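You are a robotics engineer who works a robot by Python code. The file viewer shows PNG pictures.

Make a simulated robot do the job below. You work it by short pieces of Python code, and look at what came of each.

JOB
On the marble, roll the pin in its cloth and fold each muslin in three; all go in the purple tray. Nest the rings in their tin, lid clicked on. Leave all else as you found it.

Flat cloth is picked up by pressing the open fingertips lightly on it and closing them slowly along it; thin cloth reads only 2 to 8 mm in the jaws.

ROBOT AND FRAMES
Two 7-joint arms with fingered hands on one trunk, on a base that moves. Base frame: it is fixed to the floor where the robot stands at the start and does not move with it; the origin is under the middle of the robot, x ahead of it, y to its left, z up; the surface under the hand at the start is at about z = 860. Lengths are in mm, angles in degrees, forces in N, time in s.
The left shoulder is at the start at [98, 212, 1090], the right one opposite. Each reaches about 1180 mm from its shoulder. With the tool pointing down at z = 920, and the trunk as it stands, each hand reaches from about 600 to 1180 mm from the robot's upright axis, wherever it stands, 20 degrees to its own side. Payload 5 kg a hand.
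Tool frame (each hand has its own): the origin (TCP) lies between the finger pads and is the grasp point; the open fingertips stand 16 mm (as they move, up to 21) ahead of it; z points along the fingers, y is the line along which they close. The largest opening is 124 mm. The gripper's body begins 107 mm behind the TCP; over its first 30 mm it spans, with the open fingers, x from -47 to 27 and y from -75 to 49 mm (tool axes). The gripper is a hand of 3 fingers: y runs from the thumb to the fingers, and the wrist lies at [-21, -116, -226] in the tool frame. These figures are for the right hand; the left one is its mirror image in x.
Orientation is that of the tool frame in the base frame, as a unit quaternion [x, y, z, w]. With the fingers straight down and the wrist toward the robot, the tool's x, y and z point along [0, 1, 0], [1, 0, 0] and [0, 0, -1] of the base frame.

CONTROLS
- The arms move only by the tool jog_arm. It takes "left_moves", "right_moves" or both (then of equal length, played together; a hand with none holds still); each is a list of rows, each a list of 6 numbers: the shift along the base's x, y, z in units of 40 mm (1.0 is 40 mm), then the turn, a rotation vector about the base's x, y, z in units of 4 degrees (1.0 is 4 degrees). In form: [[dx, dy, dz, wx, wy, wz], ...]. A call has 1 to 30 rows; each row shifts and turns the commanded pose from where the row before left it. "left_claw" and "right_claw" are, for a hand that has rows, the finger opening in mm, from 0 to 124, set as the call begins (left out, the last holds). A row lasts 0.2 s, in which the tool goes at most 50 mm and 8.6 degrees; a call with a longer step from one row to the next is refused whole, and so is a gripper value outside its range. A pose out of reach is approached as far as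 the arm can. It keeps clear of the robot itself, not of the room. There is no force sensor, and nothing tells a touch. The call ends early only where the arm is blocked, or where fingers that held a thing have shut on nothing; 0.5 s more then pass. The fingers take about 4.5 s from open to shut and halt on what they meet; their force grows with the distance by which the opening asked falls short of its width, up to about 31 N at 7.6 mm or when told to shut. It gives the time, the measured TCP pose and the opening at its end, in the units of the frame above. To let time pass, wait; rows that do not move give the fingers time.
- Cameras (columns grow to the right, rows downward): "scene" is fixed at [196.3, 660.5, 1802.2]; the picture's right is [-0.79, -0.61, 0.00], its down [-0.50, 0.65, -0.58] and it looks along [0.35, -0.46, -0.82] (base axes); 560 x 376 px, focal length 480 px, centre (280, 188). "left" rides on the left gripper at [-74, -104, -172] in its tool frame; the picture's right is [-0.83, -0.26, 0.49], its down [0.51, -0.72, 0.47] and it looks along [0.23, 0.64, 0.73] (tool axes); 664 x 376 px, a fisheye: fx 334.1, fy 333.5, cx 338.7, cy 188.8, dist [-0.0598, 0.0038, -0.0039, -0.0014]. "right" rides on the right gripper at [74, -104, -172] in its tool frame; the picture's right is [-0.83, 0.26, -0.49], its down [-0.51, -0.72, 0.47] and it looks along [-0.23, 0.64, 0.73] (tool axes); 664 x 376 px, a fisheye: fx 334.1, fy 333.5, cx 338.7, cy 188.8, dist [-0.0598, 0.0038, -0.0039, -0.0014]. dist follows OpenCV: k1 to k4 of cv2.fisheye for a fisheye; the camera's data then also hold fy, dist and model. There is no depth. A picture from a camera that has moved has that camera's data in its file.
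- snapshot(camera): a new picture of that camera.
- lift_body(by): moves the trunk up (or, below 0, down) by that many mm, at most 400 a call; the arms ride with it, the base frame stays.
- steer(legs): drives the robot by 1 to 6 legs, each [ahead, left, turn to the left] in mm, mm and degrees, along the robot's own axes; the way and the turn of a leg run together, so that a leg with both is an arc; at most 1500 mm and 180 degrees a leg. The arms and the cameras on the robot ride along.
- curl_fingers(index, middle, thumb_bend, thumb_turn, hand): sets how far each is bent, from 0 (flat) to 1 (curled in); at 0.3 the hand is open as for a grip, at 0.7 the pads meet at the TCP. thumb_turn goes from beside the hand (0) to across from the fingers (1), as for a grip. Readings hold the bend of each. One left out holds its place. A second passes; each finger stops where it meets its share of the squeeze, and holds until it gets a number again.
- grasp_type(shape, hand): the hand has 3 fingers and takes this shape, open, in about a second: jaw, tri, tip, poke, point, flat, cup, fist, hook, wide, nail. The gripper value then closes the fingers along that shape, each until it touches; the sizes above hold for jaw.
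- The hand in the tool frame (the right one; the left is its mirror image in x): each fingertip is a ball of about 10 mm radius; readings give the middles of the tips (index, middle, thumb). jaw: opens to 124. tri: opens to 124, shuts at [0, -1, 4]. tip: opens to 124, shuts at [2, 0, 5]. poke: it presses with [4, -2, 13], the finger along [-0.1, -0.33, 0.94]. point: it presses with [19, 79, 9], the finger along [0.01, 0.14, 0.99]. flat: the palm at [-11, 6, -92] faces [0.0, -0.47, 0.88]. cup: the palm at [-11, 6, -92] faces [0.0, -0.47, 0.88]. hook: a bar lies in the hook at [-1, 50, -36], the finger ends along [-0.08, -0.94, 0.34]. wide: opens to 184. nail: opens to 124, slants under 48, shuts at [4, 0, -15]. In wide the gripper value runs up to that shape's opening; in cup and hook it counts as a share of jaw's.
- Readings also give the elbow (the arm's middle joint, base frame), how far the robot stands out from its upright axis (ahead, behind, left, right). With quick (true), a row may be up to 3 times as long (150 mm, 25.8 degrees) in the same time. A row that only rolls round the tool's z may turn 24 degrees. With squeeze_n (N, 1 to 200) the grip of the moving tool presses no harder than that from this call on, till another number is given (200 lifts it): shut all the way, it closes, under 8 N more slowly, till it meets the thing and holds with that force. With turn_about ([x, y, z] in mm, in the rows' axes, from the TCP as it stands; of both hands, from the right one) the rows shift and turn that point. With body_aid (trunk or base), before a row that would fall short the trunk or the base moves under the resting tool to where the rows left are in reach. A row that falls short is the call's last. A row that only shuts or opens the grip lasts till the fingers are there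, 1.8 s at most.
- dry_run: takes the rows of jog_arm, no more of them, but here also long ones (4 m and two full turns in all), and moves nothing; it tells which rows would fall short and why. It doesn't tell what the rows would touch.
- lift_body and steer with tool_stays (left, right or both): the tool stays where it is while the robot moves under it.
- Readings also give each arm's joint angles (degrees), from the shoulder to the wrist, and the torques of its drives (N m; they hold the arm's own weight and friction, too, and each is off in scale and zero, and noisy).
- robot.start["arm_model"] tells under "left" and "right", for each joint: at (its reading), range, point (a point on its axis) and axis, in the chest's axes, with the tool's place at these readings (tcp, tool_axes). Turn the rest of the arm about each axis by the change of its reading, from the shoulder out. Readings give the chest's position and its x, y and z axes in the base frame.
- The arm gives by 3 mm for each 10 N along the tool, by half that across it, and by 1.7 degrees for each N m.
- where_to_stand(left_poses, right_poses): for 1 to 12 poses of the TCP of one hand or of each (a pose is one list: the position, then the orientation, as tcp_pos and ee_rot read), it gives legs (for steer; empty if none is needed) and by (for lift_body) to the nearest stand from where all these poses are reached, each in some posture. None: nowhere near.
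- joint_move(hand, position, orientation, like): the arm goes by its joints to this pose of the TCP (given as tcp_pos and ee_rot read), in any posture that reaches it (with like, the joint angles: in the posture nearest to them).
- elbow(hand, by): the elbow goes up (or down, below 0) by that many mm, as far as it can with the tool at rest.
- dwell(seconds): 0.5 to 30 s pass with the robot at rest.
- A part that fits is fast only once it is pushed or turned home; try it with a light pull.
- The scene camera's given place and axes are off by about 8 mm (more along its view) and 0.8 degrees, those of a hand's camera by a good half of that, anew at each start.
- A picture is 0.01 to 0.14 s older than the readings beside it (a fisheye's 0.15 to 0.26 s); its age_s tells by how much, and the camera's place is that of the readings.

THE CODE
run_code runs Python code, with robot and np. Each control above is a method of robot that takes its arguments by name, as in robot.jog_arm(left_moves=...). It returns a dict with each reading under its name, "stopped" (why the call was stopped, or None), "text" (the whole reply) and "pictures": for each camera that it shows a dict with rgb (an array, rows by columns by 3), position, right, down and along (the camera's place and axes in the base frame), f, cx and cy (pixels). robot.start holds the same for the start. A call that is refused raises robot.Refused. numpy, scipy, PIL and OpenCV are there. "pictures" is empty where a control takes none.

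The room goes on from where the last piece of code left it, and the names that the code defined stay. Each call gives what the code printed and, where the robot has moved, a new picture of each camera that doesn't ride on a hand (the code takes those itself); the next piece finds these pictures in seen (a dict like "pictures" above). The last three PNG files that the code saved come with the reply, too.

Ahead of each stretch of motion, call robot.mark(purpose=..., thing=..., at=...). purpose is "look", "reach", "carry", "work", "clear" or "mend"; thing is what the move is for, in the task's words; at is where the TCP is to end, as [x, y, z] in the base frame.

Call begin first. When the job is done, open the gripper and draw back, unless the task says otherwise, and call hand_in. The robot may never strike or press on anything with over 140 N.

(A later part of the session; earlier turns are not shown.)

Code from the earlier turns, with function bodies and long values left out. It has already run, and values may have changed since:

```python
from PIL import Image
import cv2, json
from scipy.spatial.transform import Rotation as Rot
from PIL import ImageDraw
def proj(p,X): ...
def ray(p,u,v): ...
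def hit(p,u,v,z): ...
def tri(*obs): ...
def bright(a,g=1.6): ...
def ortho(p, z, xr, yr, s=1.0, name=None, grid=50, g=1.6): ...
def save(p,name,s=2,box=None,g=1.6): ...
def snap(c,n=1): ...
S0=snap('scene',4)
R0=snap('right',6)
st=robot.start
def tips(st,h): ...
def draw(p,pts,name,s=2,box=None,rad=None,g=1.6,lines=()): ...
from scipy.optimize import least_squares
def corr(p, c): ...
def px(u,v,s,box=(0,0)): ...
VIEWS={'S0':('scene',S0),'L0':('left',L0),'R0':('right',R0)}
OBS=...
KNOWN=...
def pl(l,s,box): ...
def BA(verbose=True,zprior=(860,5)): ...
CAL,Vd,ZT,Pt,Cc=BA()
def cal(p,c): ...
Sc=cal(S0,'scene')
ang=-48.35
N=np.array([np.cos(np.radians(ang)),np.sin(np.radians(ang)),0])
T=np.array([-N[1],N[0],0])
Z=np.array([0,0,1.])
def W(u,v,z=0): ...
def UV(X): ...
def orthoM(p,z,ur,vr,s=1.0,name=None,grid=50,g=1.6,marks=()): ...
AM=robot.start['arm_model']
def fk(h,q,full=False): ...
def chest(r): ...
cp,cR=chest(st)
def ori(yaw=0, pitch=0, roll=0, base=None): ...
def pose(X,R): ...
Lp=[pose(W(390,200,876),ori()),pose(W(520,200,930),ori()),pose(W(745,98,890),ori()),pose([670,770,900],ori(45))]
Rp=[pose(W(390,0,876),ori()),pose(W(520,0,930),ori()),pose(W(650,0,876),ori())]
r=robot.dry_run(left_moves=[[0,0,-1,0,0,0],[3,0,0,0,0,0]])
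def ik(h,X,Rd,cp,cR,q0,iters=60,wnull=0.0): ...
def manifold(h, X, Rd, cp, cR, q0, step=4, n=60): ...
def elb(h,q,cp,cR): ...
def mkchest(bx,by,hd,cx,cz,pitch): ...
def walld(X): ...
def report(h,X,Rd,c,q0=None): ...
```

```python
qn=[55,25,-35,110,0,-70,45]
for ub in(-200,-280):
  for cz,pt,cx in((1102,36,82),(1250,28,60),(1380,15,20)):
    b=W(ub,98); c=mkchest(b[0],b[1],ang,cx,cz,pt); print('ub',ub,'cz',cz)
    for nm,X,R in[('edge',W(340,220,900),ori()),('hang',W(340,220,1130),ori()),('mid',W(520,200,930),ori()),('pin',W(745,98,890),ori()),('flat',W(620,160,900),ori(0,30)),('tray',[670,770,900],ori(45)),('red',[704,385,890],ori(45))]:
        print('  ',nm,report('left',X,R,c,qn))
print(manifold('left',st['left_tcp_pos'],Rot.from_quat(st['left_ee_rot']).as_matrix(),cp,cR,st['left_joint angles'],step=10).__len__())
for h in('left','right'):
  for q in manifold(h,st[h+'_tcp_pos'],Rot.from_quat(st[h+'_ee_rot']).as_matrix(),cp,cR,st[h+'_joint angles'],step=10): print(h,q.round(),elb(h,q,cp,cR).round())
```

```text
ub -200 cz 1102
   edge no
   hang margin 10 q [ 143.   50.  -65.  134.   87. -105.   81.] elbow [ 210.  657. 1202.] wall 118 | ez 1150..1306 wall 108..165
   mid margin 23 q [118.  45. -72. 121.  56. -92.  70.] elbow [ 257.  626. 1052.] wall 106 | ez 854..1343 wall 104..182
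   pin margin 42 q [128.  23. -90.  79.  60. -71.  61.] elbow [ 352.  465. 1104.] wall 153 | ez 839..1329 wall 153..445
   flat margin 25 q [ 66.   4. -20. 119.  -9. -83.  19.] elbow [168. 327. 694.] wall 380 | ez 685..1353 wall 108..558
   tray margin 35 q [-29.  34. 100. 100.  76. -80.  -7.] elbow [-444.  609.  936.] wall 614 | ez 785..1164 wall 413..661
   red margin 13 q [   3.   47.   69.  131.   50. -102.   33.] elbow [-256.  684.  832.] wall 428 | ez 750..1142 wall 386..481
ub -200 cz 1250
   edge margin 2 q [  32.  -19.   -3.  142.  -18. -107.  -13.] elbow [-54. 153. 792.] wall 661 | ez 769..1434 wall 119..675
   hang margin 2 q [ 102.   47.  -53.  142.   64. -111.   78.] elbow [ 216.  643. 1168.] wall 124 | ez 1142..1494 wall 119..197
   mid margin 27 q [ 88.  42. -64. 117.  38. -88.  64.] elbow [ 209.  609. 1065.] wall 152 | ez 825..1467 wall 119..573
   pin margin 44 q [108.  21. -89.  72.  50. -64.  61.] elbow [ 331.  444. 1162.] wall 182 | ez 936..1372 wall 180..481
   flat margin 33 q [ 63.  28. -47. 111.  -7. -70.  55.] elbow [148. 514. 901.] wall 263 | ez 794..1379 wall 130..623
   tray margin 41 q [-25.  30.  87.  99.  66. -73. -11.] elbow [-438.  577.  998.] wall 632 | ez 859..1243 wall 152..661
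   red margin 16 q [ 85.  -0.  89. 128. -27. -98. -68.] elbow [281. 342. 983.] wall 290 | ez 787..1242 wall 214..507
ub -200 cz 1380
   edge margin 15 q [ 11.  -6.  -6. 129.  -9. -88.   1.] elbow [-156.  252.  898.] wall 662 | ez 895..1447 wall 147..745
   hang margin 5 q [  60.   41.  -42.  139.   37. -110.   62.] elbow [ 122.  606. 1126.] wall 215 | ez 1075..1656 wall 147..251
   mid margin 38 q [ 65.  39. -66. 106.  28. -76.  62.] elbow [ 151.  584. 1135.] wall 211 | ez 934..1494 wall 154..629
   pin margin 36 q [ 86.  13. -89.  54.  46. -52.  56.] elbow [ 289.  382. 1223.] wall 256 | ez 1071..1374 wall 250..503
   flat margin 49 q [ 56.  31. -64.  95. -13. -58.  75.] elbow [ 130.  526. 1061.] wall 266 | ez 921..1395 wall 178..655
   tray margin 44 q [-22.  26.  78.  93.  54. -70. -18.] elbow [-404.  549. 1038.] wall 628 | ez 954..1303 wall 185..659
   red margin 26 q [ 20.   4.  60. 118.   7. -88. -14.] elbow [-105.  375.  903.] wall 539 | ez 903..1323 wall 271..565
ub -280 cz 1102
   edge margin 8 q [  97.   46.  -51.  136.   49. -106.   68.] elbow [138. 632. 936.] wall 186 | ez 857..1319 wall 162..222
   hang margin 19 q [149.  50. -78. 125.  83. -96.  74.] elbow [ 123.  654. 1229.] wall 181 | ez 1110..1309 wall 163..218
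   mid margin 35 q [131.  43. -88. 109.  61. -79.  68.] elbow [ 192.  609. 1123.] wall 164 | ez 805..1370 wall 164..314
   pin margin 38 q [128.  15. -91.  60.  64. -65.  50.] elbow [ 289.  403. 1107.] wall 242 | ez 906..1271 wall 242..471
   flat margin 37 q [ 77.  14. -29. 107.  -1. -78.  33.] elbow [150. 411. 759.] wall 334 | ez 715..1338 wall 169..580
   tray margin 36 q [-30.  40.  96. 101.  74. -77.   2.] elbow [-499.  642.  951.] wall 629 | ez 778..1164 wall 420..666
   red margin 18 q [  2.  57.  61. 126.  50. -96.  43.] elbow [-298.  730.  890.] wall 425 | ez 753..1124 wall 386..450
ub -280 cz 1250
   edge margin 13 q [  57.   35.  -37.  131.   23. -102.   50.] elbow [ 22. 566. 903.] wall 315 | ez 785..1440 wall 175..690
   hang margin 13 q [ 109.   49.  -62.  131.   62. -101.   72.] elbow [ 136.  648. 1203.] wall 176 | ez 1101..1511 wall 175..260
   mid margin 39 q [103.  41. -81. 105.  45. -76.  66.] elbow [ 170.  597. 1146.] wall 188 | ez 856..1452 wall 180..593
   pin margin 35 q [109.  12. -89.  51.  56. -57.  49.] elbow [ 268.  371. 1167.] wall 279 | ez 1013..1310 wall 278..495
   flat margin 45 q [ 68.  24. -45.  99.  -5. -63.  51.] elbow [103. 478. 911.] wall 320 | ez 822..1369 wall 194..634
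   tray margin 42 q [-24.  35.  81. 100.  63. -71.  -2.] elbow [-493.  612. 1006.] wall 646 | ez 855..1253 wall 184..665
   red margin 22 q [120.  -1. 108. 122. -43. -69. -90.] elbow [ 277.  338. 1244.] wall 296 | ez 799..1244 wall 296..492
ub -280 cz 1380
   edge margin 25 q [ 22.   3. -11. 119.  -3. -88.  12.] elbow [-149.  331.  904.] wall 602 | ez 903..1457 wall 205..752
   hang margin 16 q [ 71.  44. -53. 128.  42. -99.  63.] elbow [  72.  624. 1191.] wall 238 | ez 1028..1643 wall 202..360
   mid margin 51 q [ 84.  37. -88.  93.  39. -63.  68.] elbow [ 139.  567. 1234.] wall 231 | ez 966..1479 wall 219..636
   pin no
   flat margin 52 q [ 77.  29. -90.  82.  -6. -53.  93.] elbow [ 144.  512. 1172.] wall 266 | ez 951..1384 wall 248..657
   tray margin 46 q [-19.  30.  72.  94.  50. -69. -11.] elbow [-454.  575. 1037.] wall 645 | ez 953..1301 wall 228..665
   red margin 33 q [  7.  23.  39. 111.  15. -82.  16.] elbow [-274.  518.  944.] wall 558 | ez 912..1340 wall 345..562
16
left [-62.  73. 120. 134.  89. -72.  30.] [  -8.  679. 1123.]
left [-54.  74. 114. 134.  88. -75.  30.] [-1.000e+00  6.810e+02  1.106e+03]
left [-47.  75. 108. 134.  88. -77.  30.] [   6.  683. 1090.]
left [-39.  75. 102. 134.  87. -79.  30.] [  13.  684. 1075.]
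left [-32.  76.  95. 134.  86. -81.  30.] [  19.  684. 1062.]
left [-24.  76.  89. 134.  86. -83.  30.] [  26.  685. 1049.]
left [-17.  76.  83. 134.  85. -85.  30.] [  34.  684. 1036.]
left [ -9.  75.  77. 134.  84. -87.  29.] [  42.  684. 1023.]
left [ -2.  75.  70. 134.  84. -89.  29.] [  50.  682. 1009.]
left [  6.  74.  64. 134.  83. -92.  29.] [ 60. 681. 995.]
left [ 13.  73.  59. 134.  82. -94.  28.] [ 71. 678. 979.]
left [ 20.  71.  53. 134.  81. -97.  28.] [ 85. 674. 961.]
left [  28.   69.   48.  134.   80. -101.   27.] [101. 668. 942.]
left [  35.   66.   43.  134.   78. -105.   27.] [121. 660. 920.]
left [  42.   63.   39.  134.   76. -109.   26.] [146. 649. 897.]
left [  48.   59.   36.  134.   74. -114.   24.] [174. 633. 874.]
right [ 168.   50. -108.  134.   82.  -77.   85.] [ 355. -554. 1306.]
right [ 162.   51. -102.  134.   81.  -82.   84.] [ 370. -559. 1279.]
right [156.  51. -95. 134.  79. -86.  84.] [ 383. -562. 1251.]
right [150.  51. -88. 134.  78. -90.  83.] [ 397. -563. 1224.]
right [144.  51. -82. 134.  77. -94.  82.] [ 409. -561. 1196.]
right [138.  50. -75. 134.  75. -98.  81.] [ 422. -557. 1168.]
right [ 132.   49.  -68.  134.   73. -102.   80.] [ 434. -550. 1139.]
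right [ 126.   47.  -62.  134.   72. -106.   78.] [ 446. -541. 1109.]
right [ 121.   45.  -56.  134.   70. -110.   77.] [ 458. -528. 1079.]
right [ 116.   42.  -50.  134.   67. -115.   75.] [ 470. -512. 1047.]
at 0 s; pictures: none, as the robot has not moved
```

```python
LAST=dict(st)
def show(r,keys=None):
    global LAST
    LAST=r
    if r.get('stopped'): print('STOPPED:',r['stopped'])
    print('t',r.get('clock'),'base',r.get('robot x, y, heading'),'chest',r.get('chest position'))
    for h in('left','right'):
        print(h,'uvz',UV(r[h+'_tcp_pos']),'xyz',r[h+'_tcp_pos'],'w',r[h+'_grip_width'],'q',np.round(r[h+'_joint angles']),'elb',UV(r[h+'_elbow']).round(),'wall %.0f'%walld(r[h+'_elbow']))
robot.mark(purpose='reach',thing='pin',at=[float(a) for a in W(745,98,890)])
r=robot.steer(legs=[[-60,130,0]]); show(r)
r=robot.lift_body(by=250,tool_stays='both'); show(r); print(r['text'])
```

```text
t 2.2 base [-60.7, 132.3, 0.1] chest [23.6, 130.0, 1102.2]
left uvz [-164.4  727.9 1016.7] xyz [434.6, 606.6, 1016.7] w 123.5 q [  28.   69.   48.  134.   80. -101.   27.] elb [-567.  562.  941.] wall 734
right uvz [ 339.3  414.7 1045.1] xyz [535.4, 22.1, 1045.1] w 123.8 q [ 116.   42.  -50.  134.   67. -115.   75.] elb [ 559.   54. 1046.] wall 235
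t 6.7 base [-60.7, 132.4, 0.1] chest [-45.5, 129.6, 1350.6]
left uvz [-164.2  727.3 1015.7] xyz [434.3, 606.0, 1015.7] w 123.5 q [  2.  47.  26. 129.  49. -86.  13.] elb [-564.  420. 1029.] wall 833
right uvz [ 340.   414.1 1044.3] xyz [535.4, 21.1, 1044.3] w 123.8 q [ 80.  49. -73. 130.  40. -90.  75.] elb [ 505.  -63. 1211.] wall 190
clock: 6.7
left_tcp_pos: [434.3, 606.0, 1015.7]
left_ee_rot: [0.708, 0.706, 0.001, -0.004]
left_grip_width: 123.5
left_shape: jaw
left_bend: [0.3, 0.3, 0.3, 0.97]
left_fingertips: [[-9.3, 70.7, 4.8], [15.6, 70.9, 4.3], [-1.0, -72.8, 2.0]]
left_joint angles: [2.4, 46.6, 25.9, 129.3, 49.4, -85.7, 12.8]
left_joint torques: [11.39, 30.96, 9.93, 7.13, -0.15, 1.34, 0.2]
left_elbow: [-61.1, 700.0, 1029.0]
right_tcp_pos: [535.4, 21.1, 1044.3]
right_ee_rot: [0.71, 0.705, 0.001, 0.002]
right_grip_width: 123.8
right_shape: jaw
right_bend: [0.3, 0.3, 0.3, 0.97]
right_fingertips: [[8.3, 71.2, 3.7], [-16.2, 71.9, 5.3], [0.7, -72.6, 2.3]]
right_joint angles: [79.6, 48.7, -72.8, 129.5, 39.9, -89.7, 75.0]
right_joint torques: [27.09, 6.42, 17.71, 4.85, -1.28, 0.53, -0.08]
right_elbow: [288.0, -419.1, 1210.9]
trunk travel left (down, up): [-529.0, 34.0]
robot x, y, heading: [-60.7, 132.4, 0.1]
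stands out: [680.0, 260.0, 660.0, 630.0]
chest position: [-45.5, 129.6, 1350.6]
chest axes: [[0.968, 0.0, -0.2509], [0.0, 1.0, 0.0], [0.2509, 0.0, 0.968]]
at 7 s; pictures: scene
```

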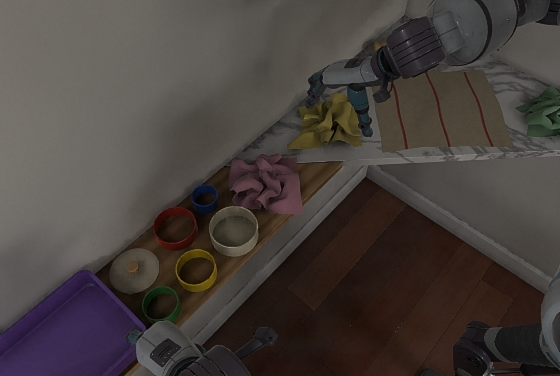

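```python
S1=snap('scene',3); L1=snap('left',4); R1=snap('right',4); st1=LAST
save(S1,'a.png',3); save(L1,'b.png',2.4); save(R1,'c.png',2.4)
```

```text
at 7 s; pictures: a.png, b.png, c.png
```

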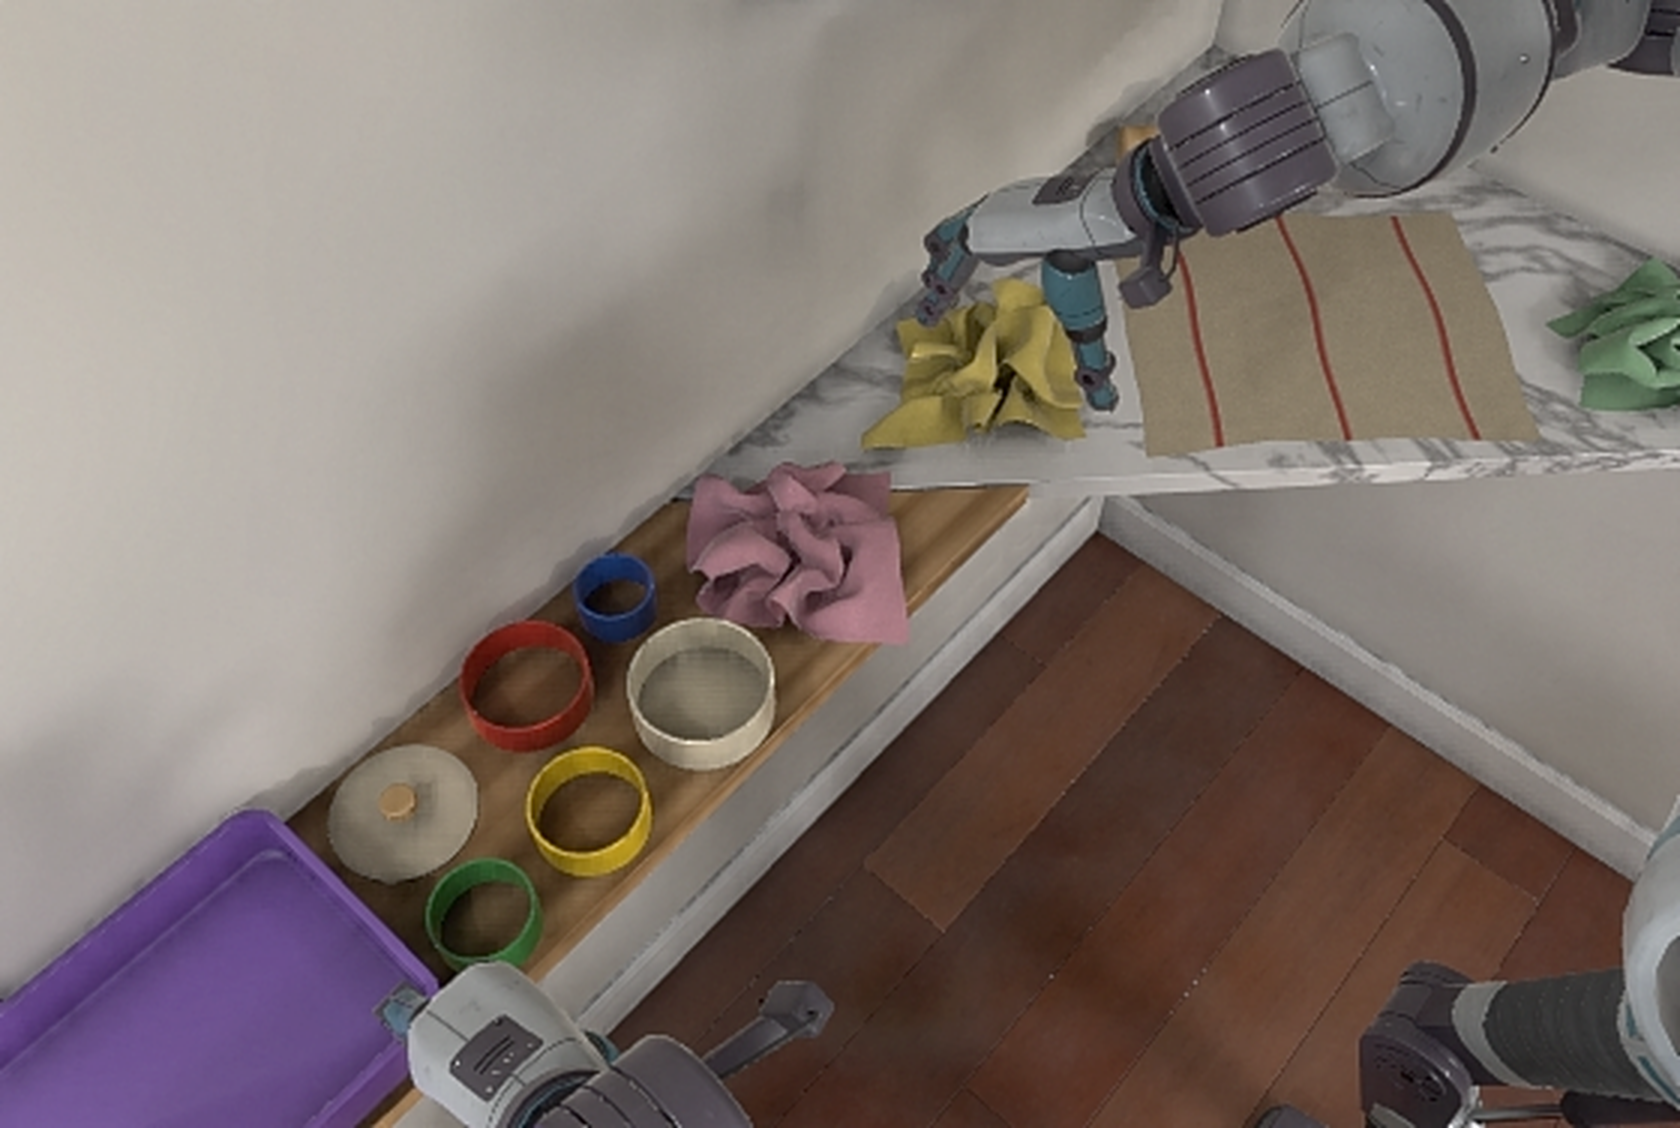

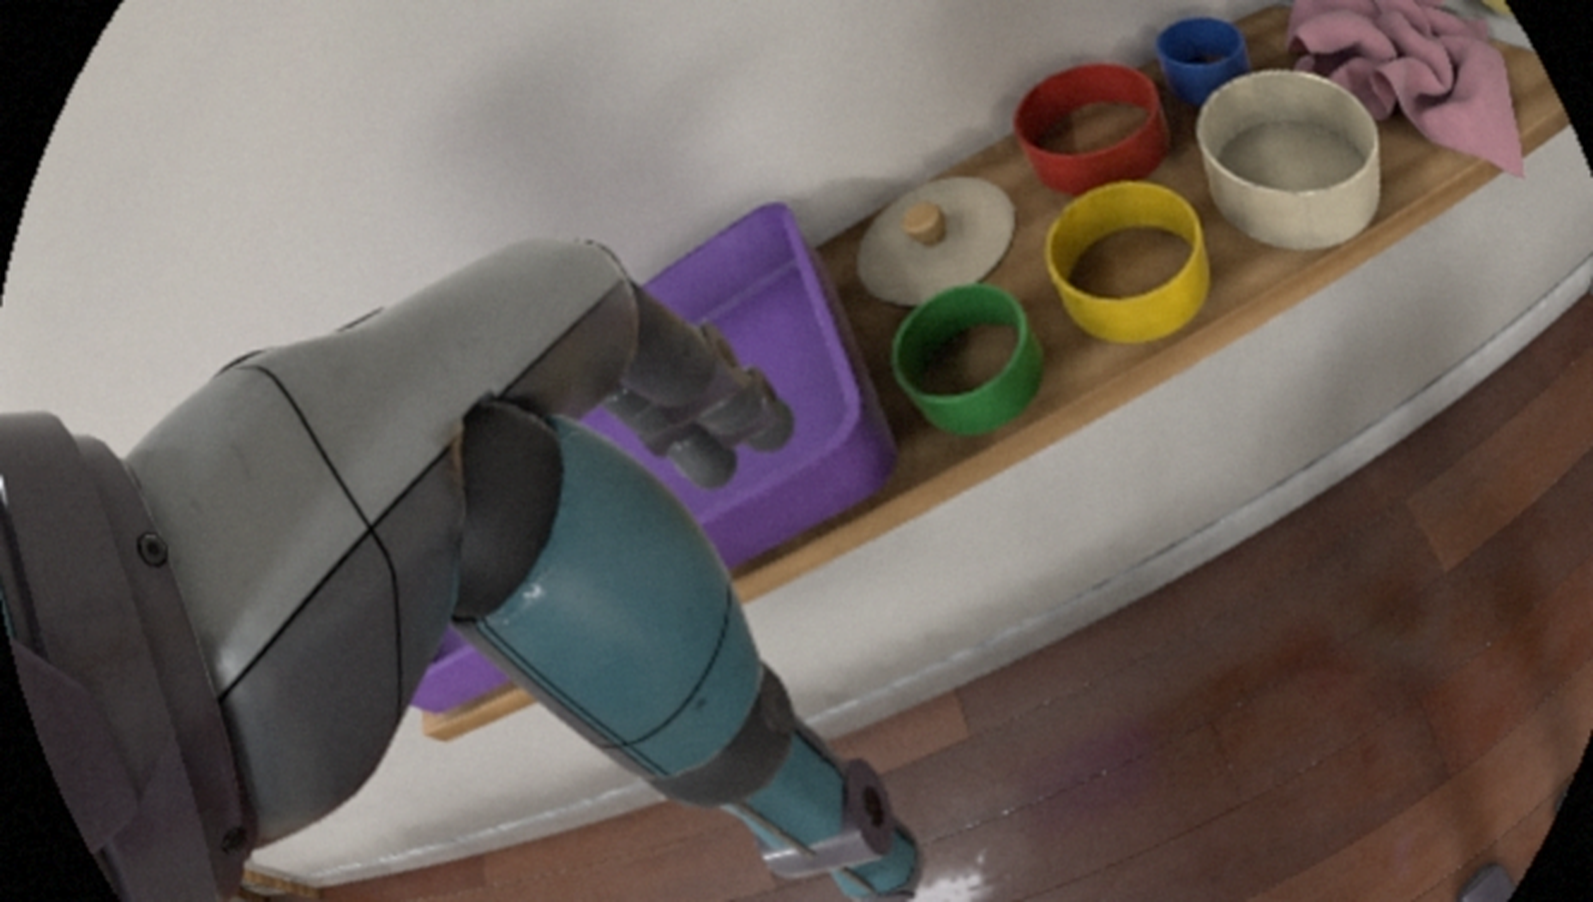

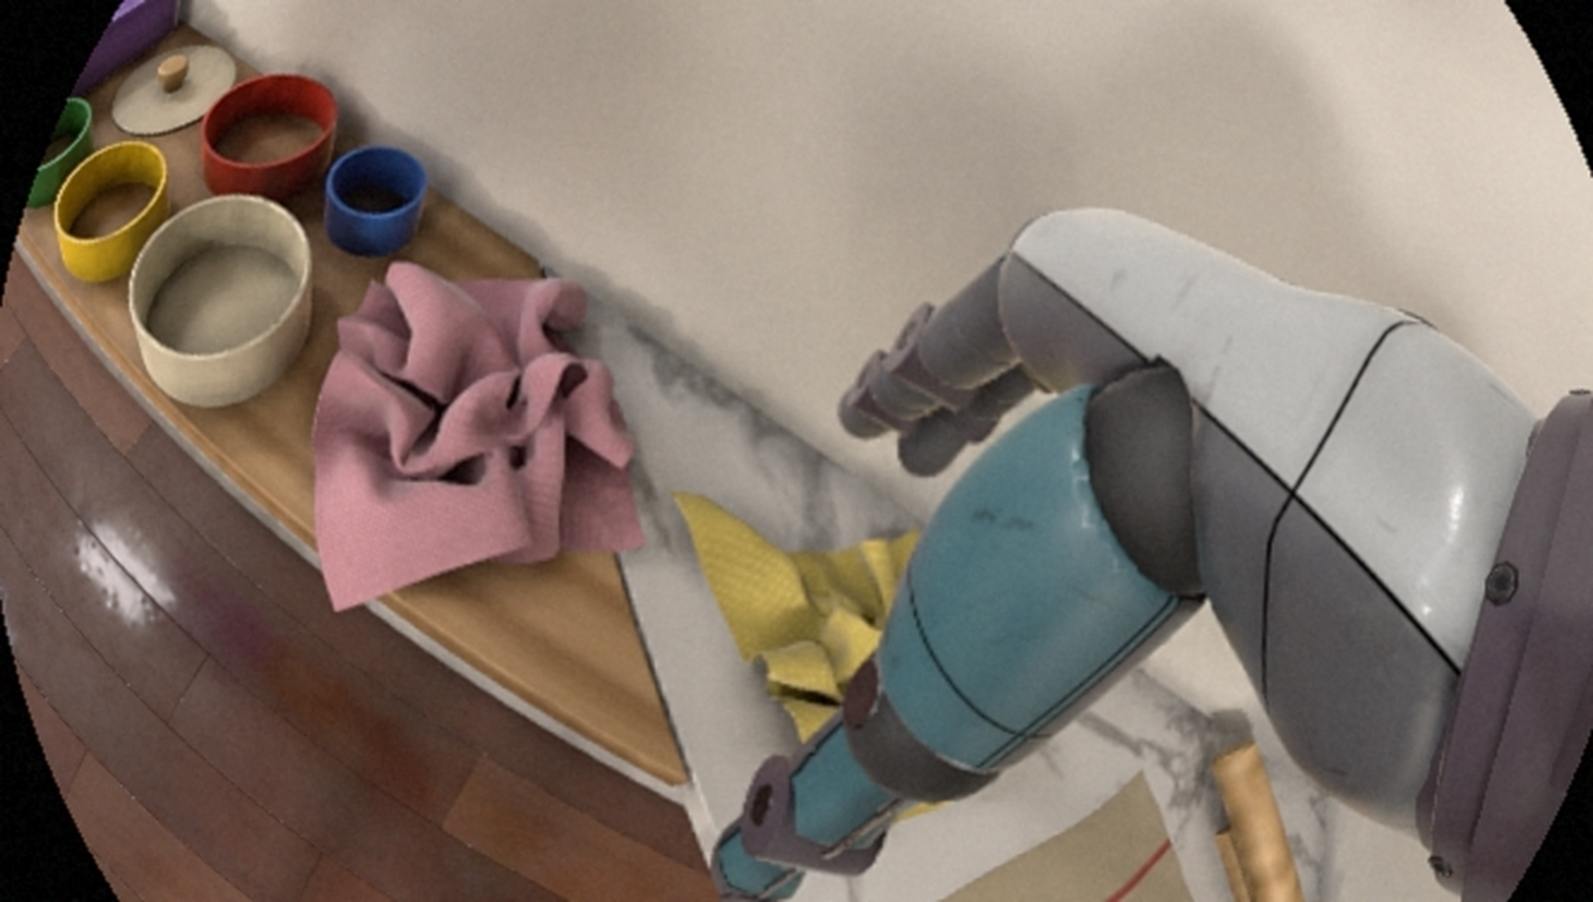

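```python
r=robot.steer(legs=[[-34,77,-48.45]]); show(r)
S2=snap('scene',3); L2=snap('left',4); R2=snap('right',4); st2=LAST
save(S2,'a.png',3); save(L2,'b.png',2.4); save(R2,'c.png',2.4)
```

```text
t 9.3 base [-57.9, 210.1, -48.6] chest [-49.3, 201.6, 1350.5]
left uvz [ 298.3  571.8 1016.5] xyz [625.5, 157.1, 1016.5] w 123.5 q [  2.  46.  26. 129.  49. -86.  13.] elb [-198.  667. 1028.] wall 399
right uvz [ 397.1  -13.  1044.5] xyz [254.2, -305.3, 1044.5] w 123.8 q [ 80.  49. -73. 130.  40. -90.  75.] elb [ 148. -452. 1211.] wall 168
at 9 s; pictures: scene, a.png, b.png, c.png
```

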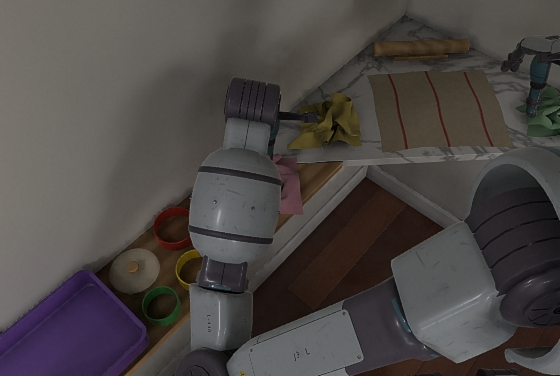

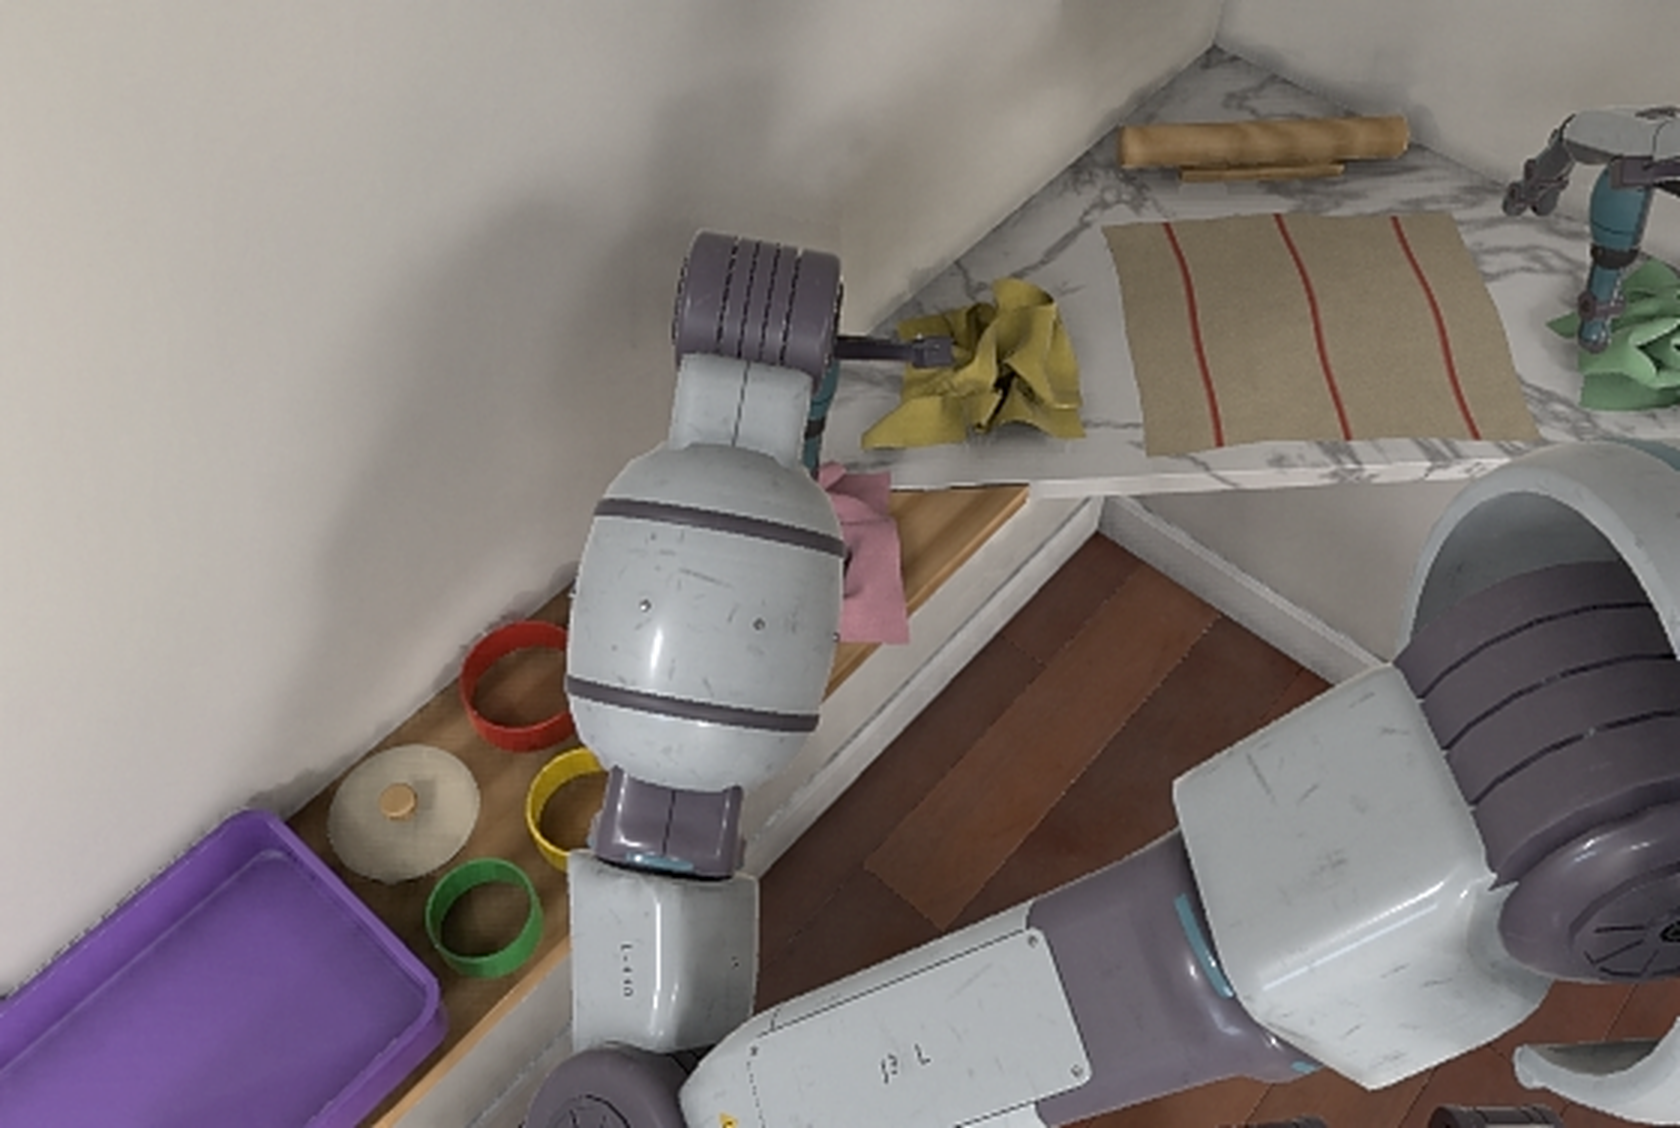

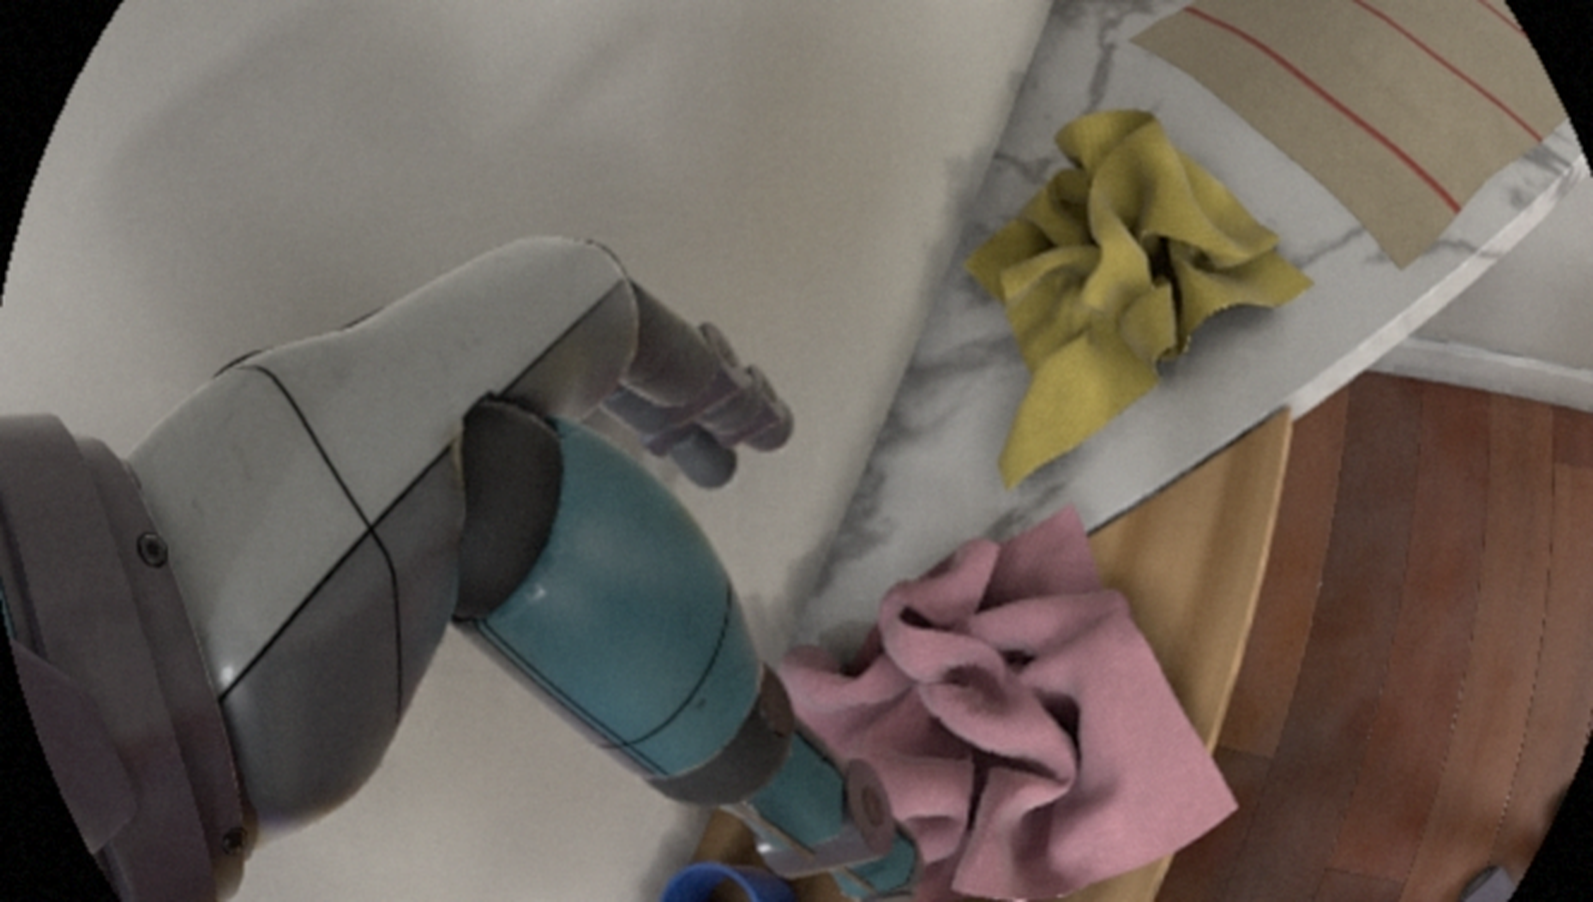

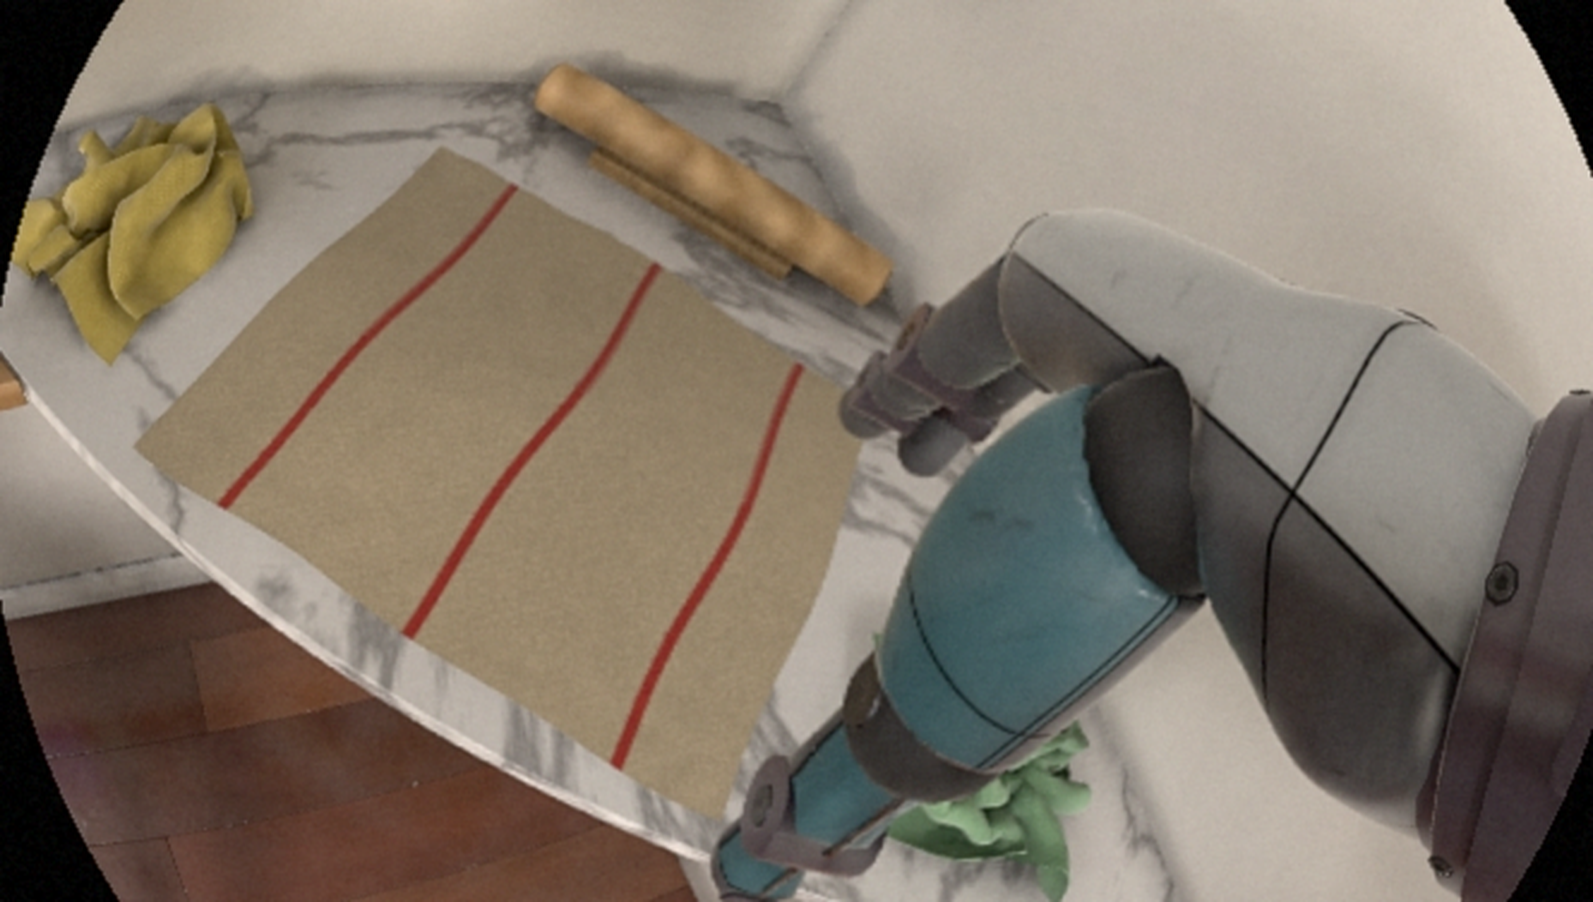

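```python
VIEWS.update({'L1':('left',L1),'R1':('right',R1),'L2':('left',L2),'R2':('right',R2)})
def add(n,zp=None,**kw):
    if n not in OBS: OBS[n]=(zp,{})
    for v,uv in kw.items(): OBS[n][1][v]=px(*uv,3 if v[0]=='S' else 2.4)
add('cFL','t',S0=(1103,228),R2=(442,147),L2=(1128,40),R1=(1142,771),R0=(990,802))
add('cNL','t',S0=(1147,457),R2=(134,448),L2=(1402,269))
add('cNR','t',S0=(1540,438),R2=(722,822))
add('sF1','t',S0=(1168,223),R2=(514,186),L2=(1187,8),R1=(1169,842))
add('sF2','t',S0=(1278,214),R2=(657,265))
add('sF3','t',S0=(1394,216),R2=(799,365))
add('sN1','t',S0=(1219,446),R2=(221,507),L2=(1458,211))
add('sN2','t',S0=(1347,439),R2=(408,636),L2=(1540,139))
add('sN3','t',S0=(1478,439),R2=(617,768))
add('apex','t',S0=(1215,45),R2=(781,102))
add('yelN',R2=(110,365),L2=(1314,285)); add('yelF',L2=(965,265)); add('yelL',L2=(1010,490),R1=(673,493))
add('pinkM',L2=(1071,505),R1=(644,544)); add('pinkN',L2=(1238,806),R1=(336,611),L1=(1523,177))
add('jF',R2=(24,385),L2=(1291,407),R1=(690,778)); add('jB',R1=(544,266))
add('knob',None,S0=(397,800),L1=(923,217),R1=(173,66))
OBS['pinkM']=(None,OBS['pinkM'][1])
t1=tips(st1,'right'); t2=tips(st2,'right')
KNOWN+=[('S0',t2[0],px(1515,205,3),1.5),('S0',t2[1],px(1543,203,3),1.5),('S0',t2[2],px(1594,338,3),1.5),('S0',t1[0],px(929,313,3),1.5),('S0',t1[2],px(1103,398,3),1.5)]
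CAL,Vd,ZT,Pt,Cc=BA()
for n in Pt: print(n,UV(Pt[n]))
R2c=corr(R2,CAL['right']+Vd['R2']); Sc=cal(S2,'scene')
# pin: silhouette fit
def pinfit(obs,x0):
    def res(x):
        u0,v0,z0,a,r=x; c=W(u0,v0,z0); d=T*np.cos(a)+N*np.sin(a); out=[]
        for p,uv in obs:
            w=ray(p,*uv); n=np.cross(w,d); n/=np.linalg.norm(n)
            out.append(abs((c-p['position'])@n)-r)
        out.append((v0-98)); return out
    s=least_squares(res,x0); return s.x,np.round(s.fun,1)
save(R2,'a.png',8,(210,15,385,140)); save(S2,'b.png',12,(360,25,480,80))
orthoM(R2c,ZT,(300,1000),(-400,600),1.6,'c.png')
```

```text
cost 60.76408080579674 388 zt 861.6098939325025
scene [ -0.74   0.21  -0.36  -8.15   0.54 -12.94]
left [ 0.02 -0.    0.45  1.79 -0.18 -1.93]
right [-0.24 -0.87 -0.3   1.5   2.15  1.64]
S0 [-0.  0.  0.  0.  0. -0.]
L0 [ 0.17 -0.04 -0.1  -2.06 -2.51 -2.42]
R0 [ 0.01 -0.   -0.13 -0.32  1.79  1.12]
L1 [-0.05 -0.    0.03 -0.02  0.84  0.01]
R1 [-0.24 -0.13 -0.   -1.93  3.37  0.09]
L2 [ 0.01 -0.16  0.17 -2.54 -1.57  1.64]
R2 [ 0.03 -0.15  0.05 -0.73 -0.84 -0.64]
pinkN [510.  168.4 850.4]
pinkM [614.9  53.3 868.8]
yelL [644.3  52.3 876.9]
yelN [508.3 -83.7 862.2]
yelF [710.7 -87.1 870.7]
jF [518.4 -13.5 857.2]
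jB [739.6 180.2 861.4]
cFL [ 634.7 -316.1  861.9]
cNL [455.6 -98.1 861.8]
cNR [ 197.8 -323.2  861.7]
sF1 [ 588.8 -357.4  862.8]
sF2 [ 510.6 -434.   862.1]
sF3 [ 421.  -500.5  862. ]
sN1 [ 412.7 -144.8  861.9]
sN2 [ 329.3 -220.2  861.8]
sN3 [ 241.4 -288.5  861.7]
apex [ 688.9 -632.3  861.7]
knob [708.7 510.5 881.6]
blue [705.1 288.8  30.7  31.1]
red [704.7 386.9  46.5  30. ]
tin [595.  313.7  52.9  40.2]
yellow [596.8 433.1  41.2  32.9]
green [599.1 532.9  35.7  31.5]
lid [707.  511.1  52.7   3.9]
pinkN [213.1 492.9 850.4]
pinkM [368.9 494.8 868.8]
yelL [389.1 516.2 876.9]
yelN [400.4 324.1 862.2]
yelF [537.4 473.1 870.7]
jF [354.6 378.3 857.2]
jB [356.9 672.4 861.4]
cFL [658.  264.2 861.9]
cNL [376.1 275.3 861.8]
cNR [372.9 -67.  861.7]
sF1 [658.4 202.4 862.8]
sF2 [663.6  93.1 862.1]
sF3 [653.8 -18.  862. ]
sN1 [382.4 212.1 861.9]
sN2 [383.4  99.7 861.8]
sN3 [376.  -11.3 861.7]
apex [930.3  94.5 861.7]
knob [ 89.5 868.9 881.6]
at 9 s; pictures: a.png, b.png, c.png
```

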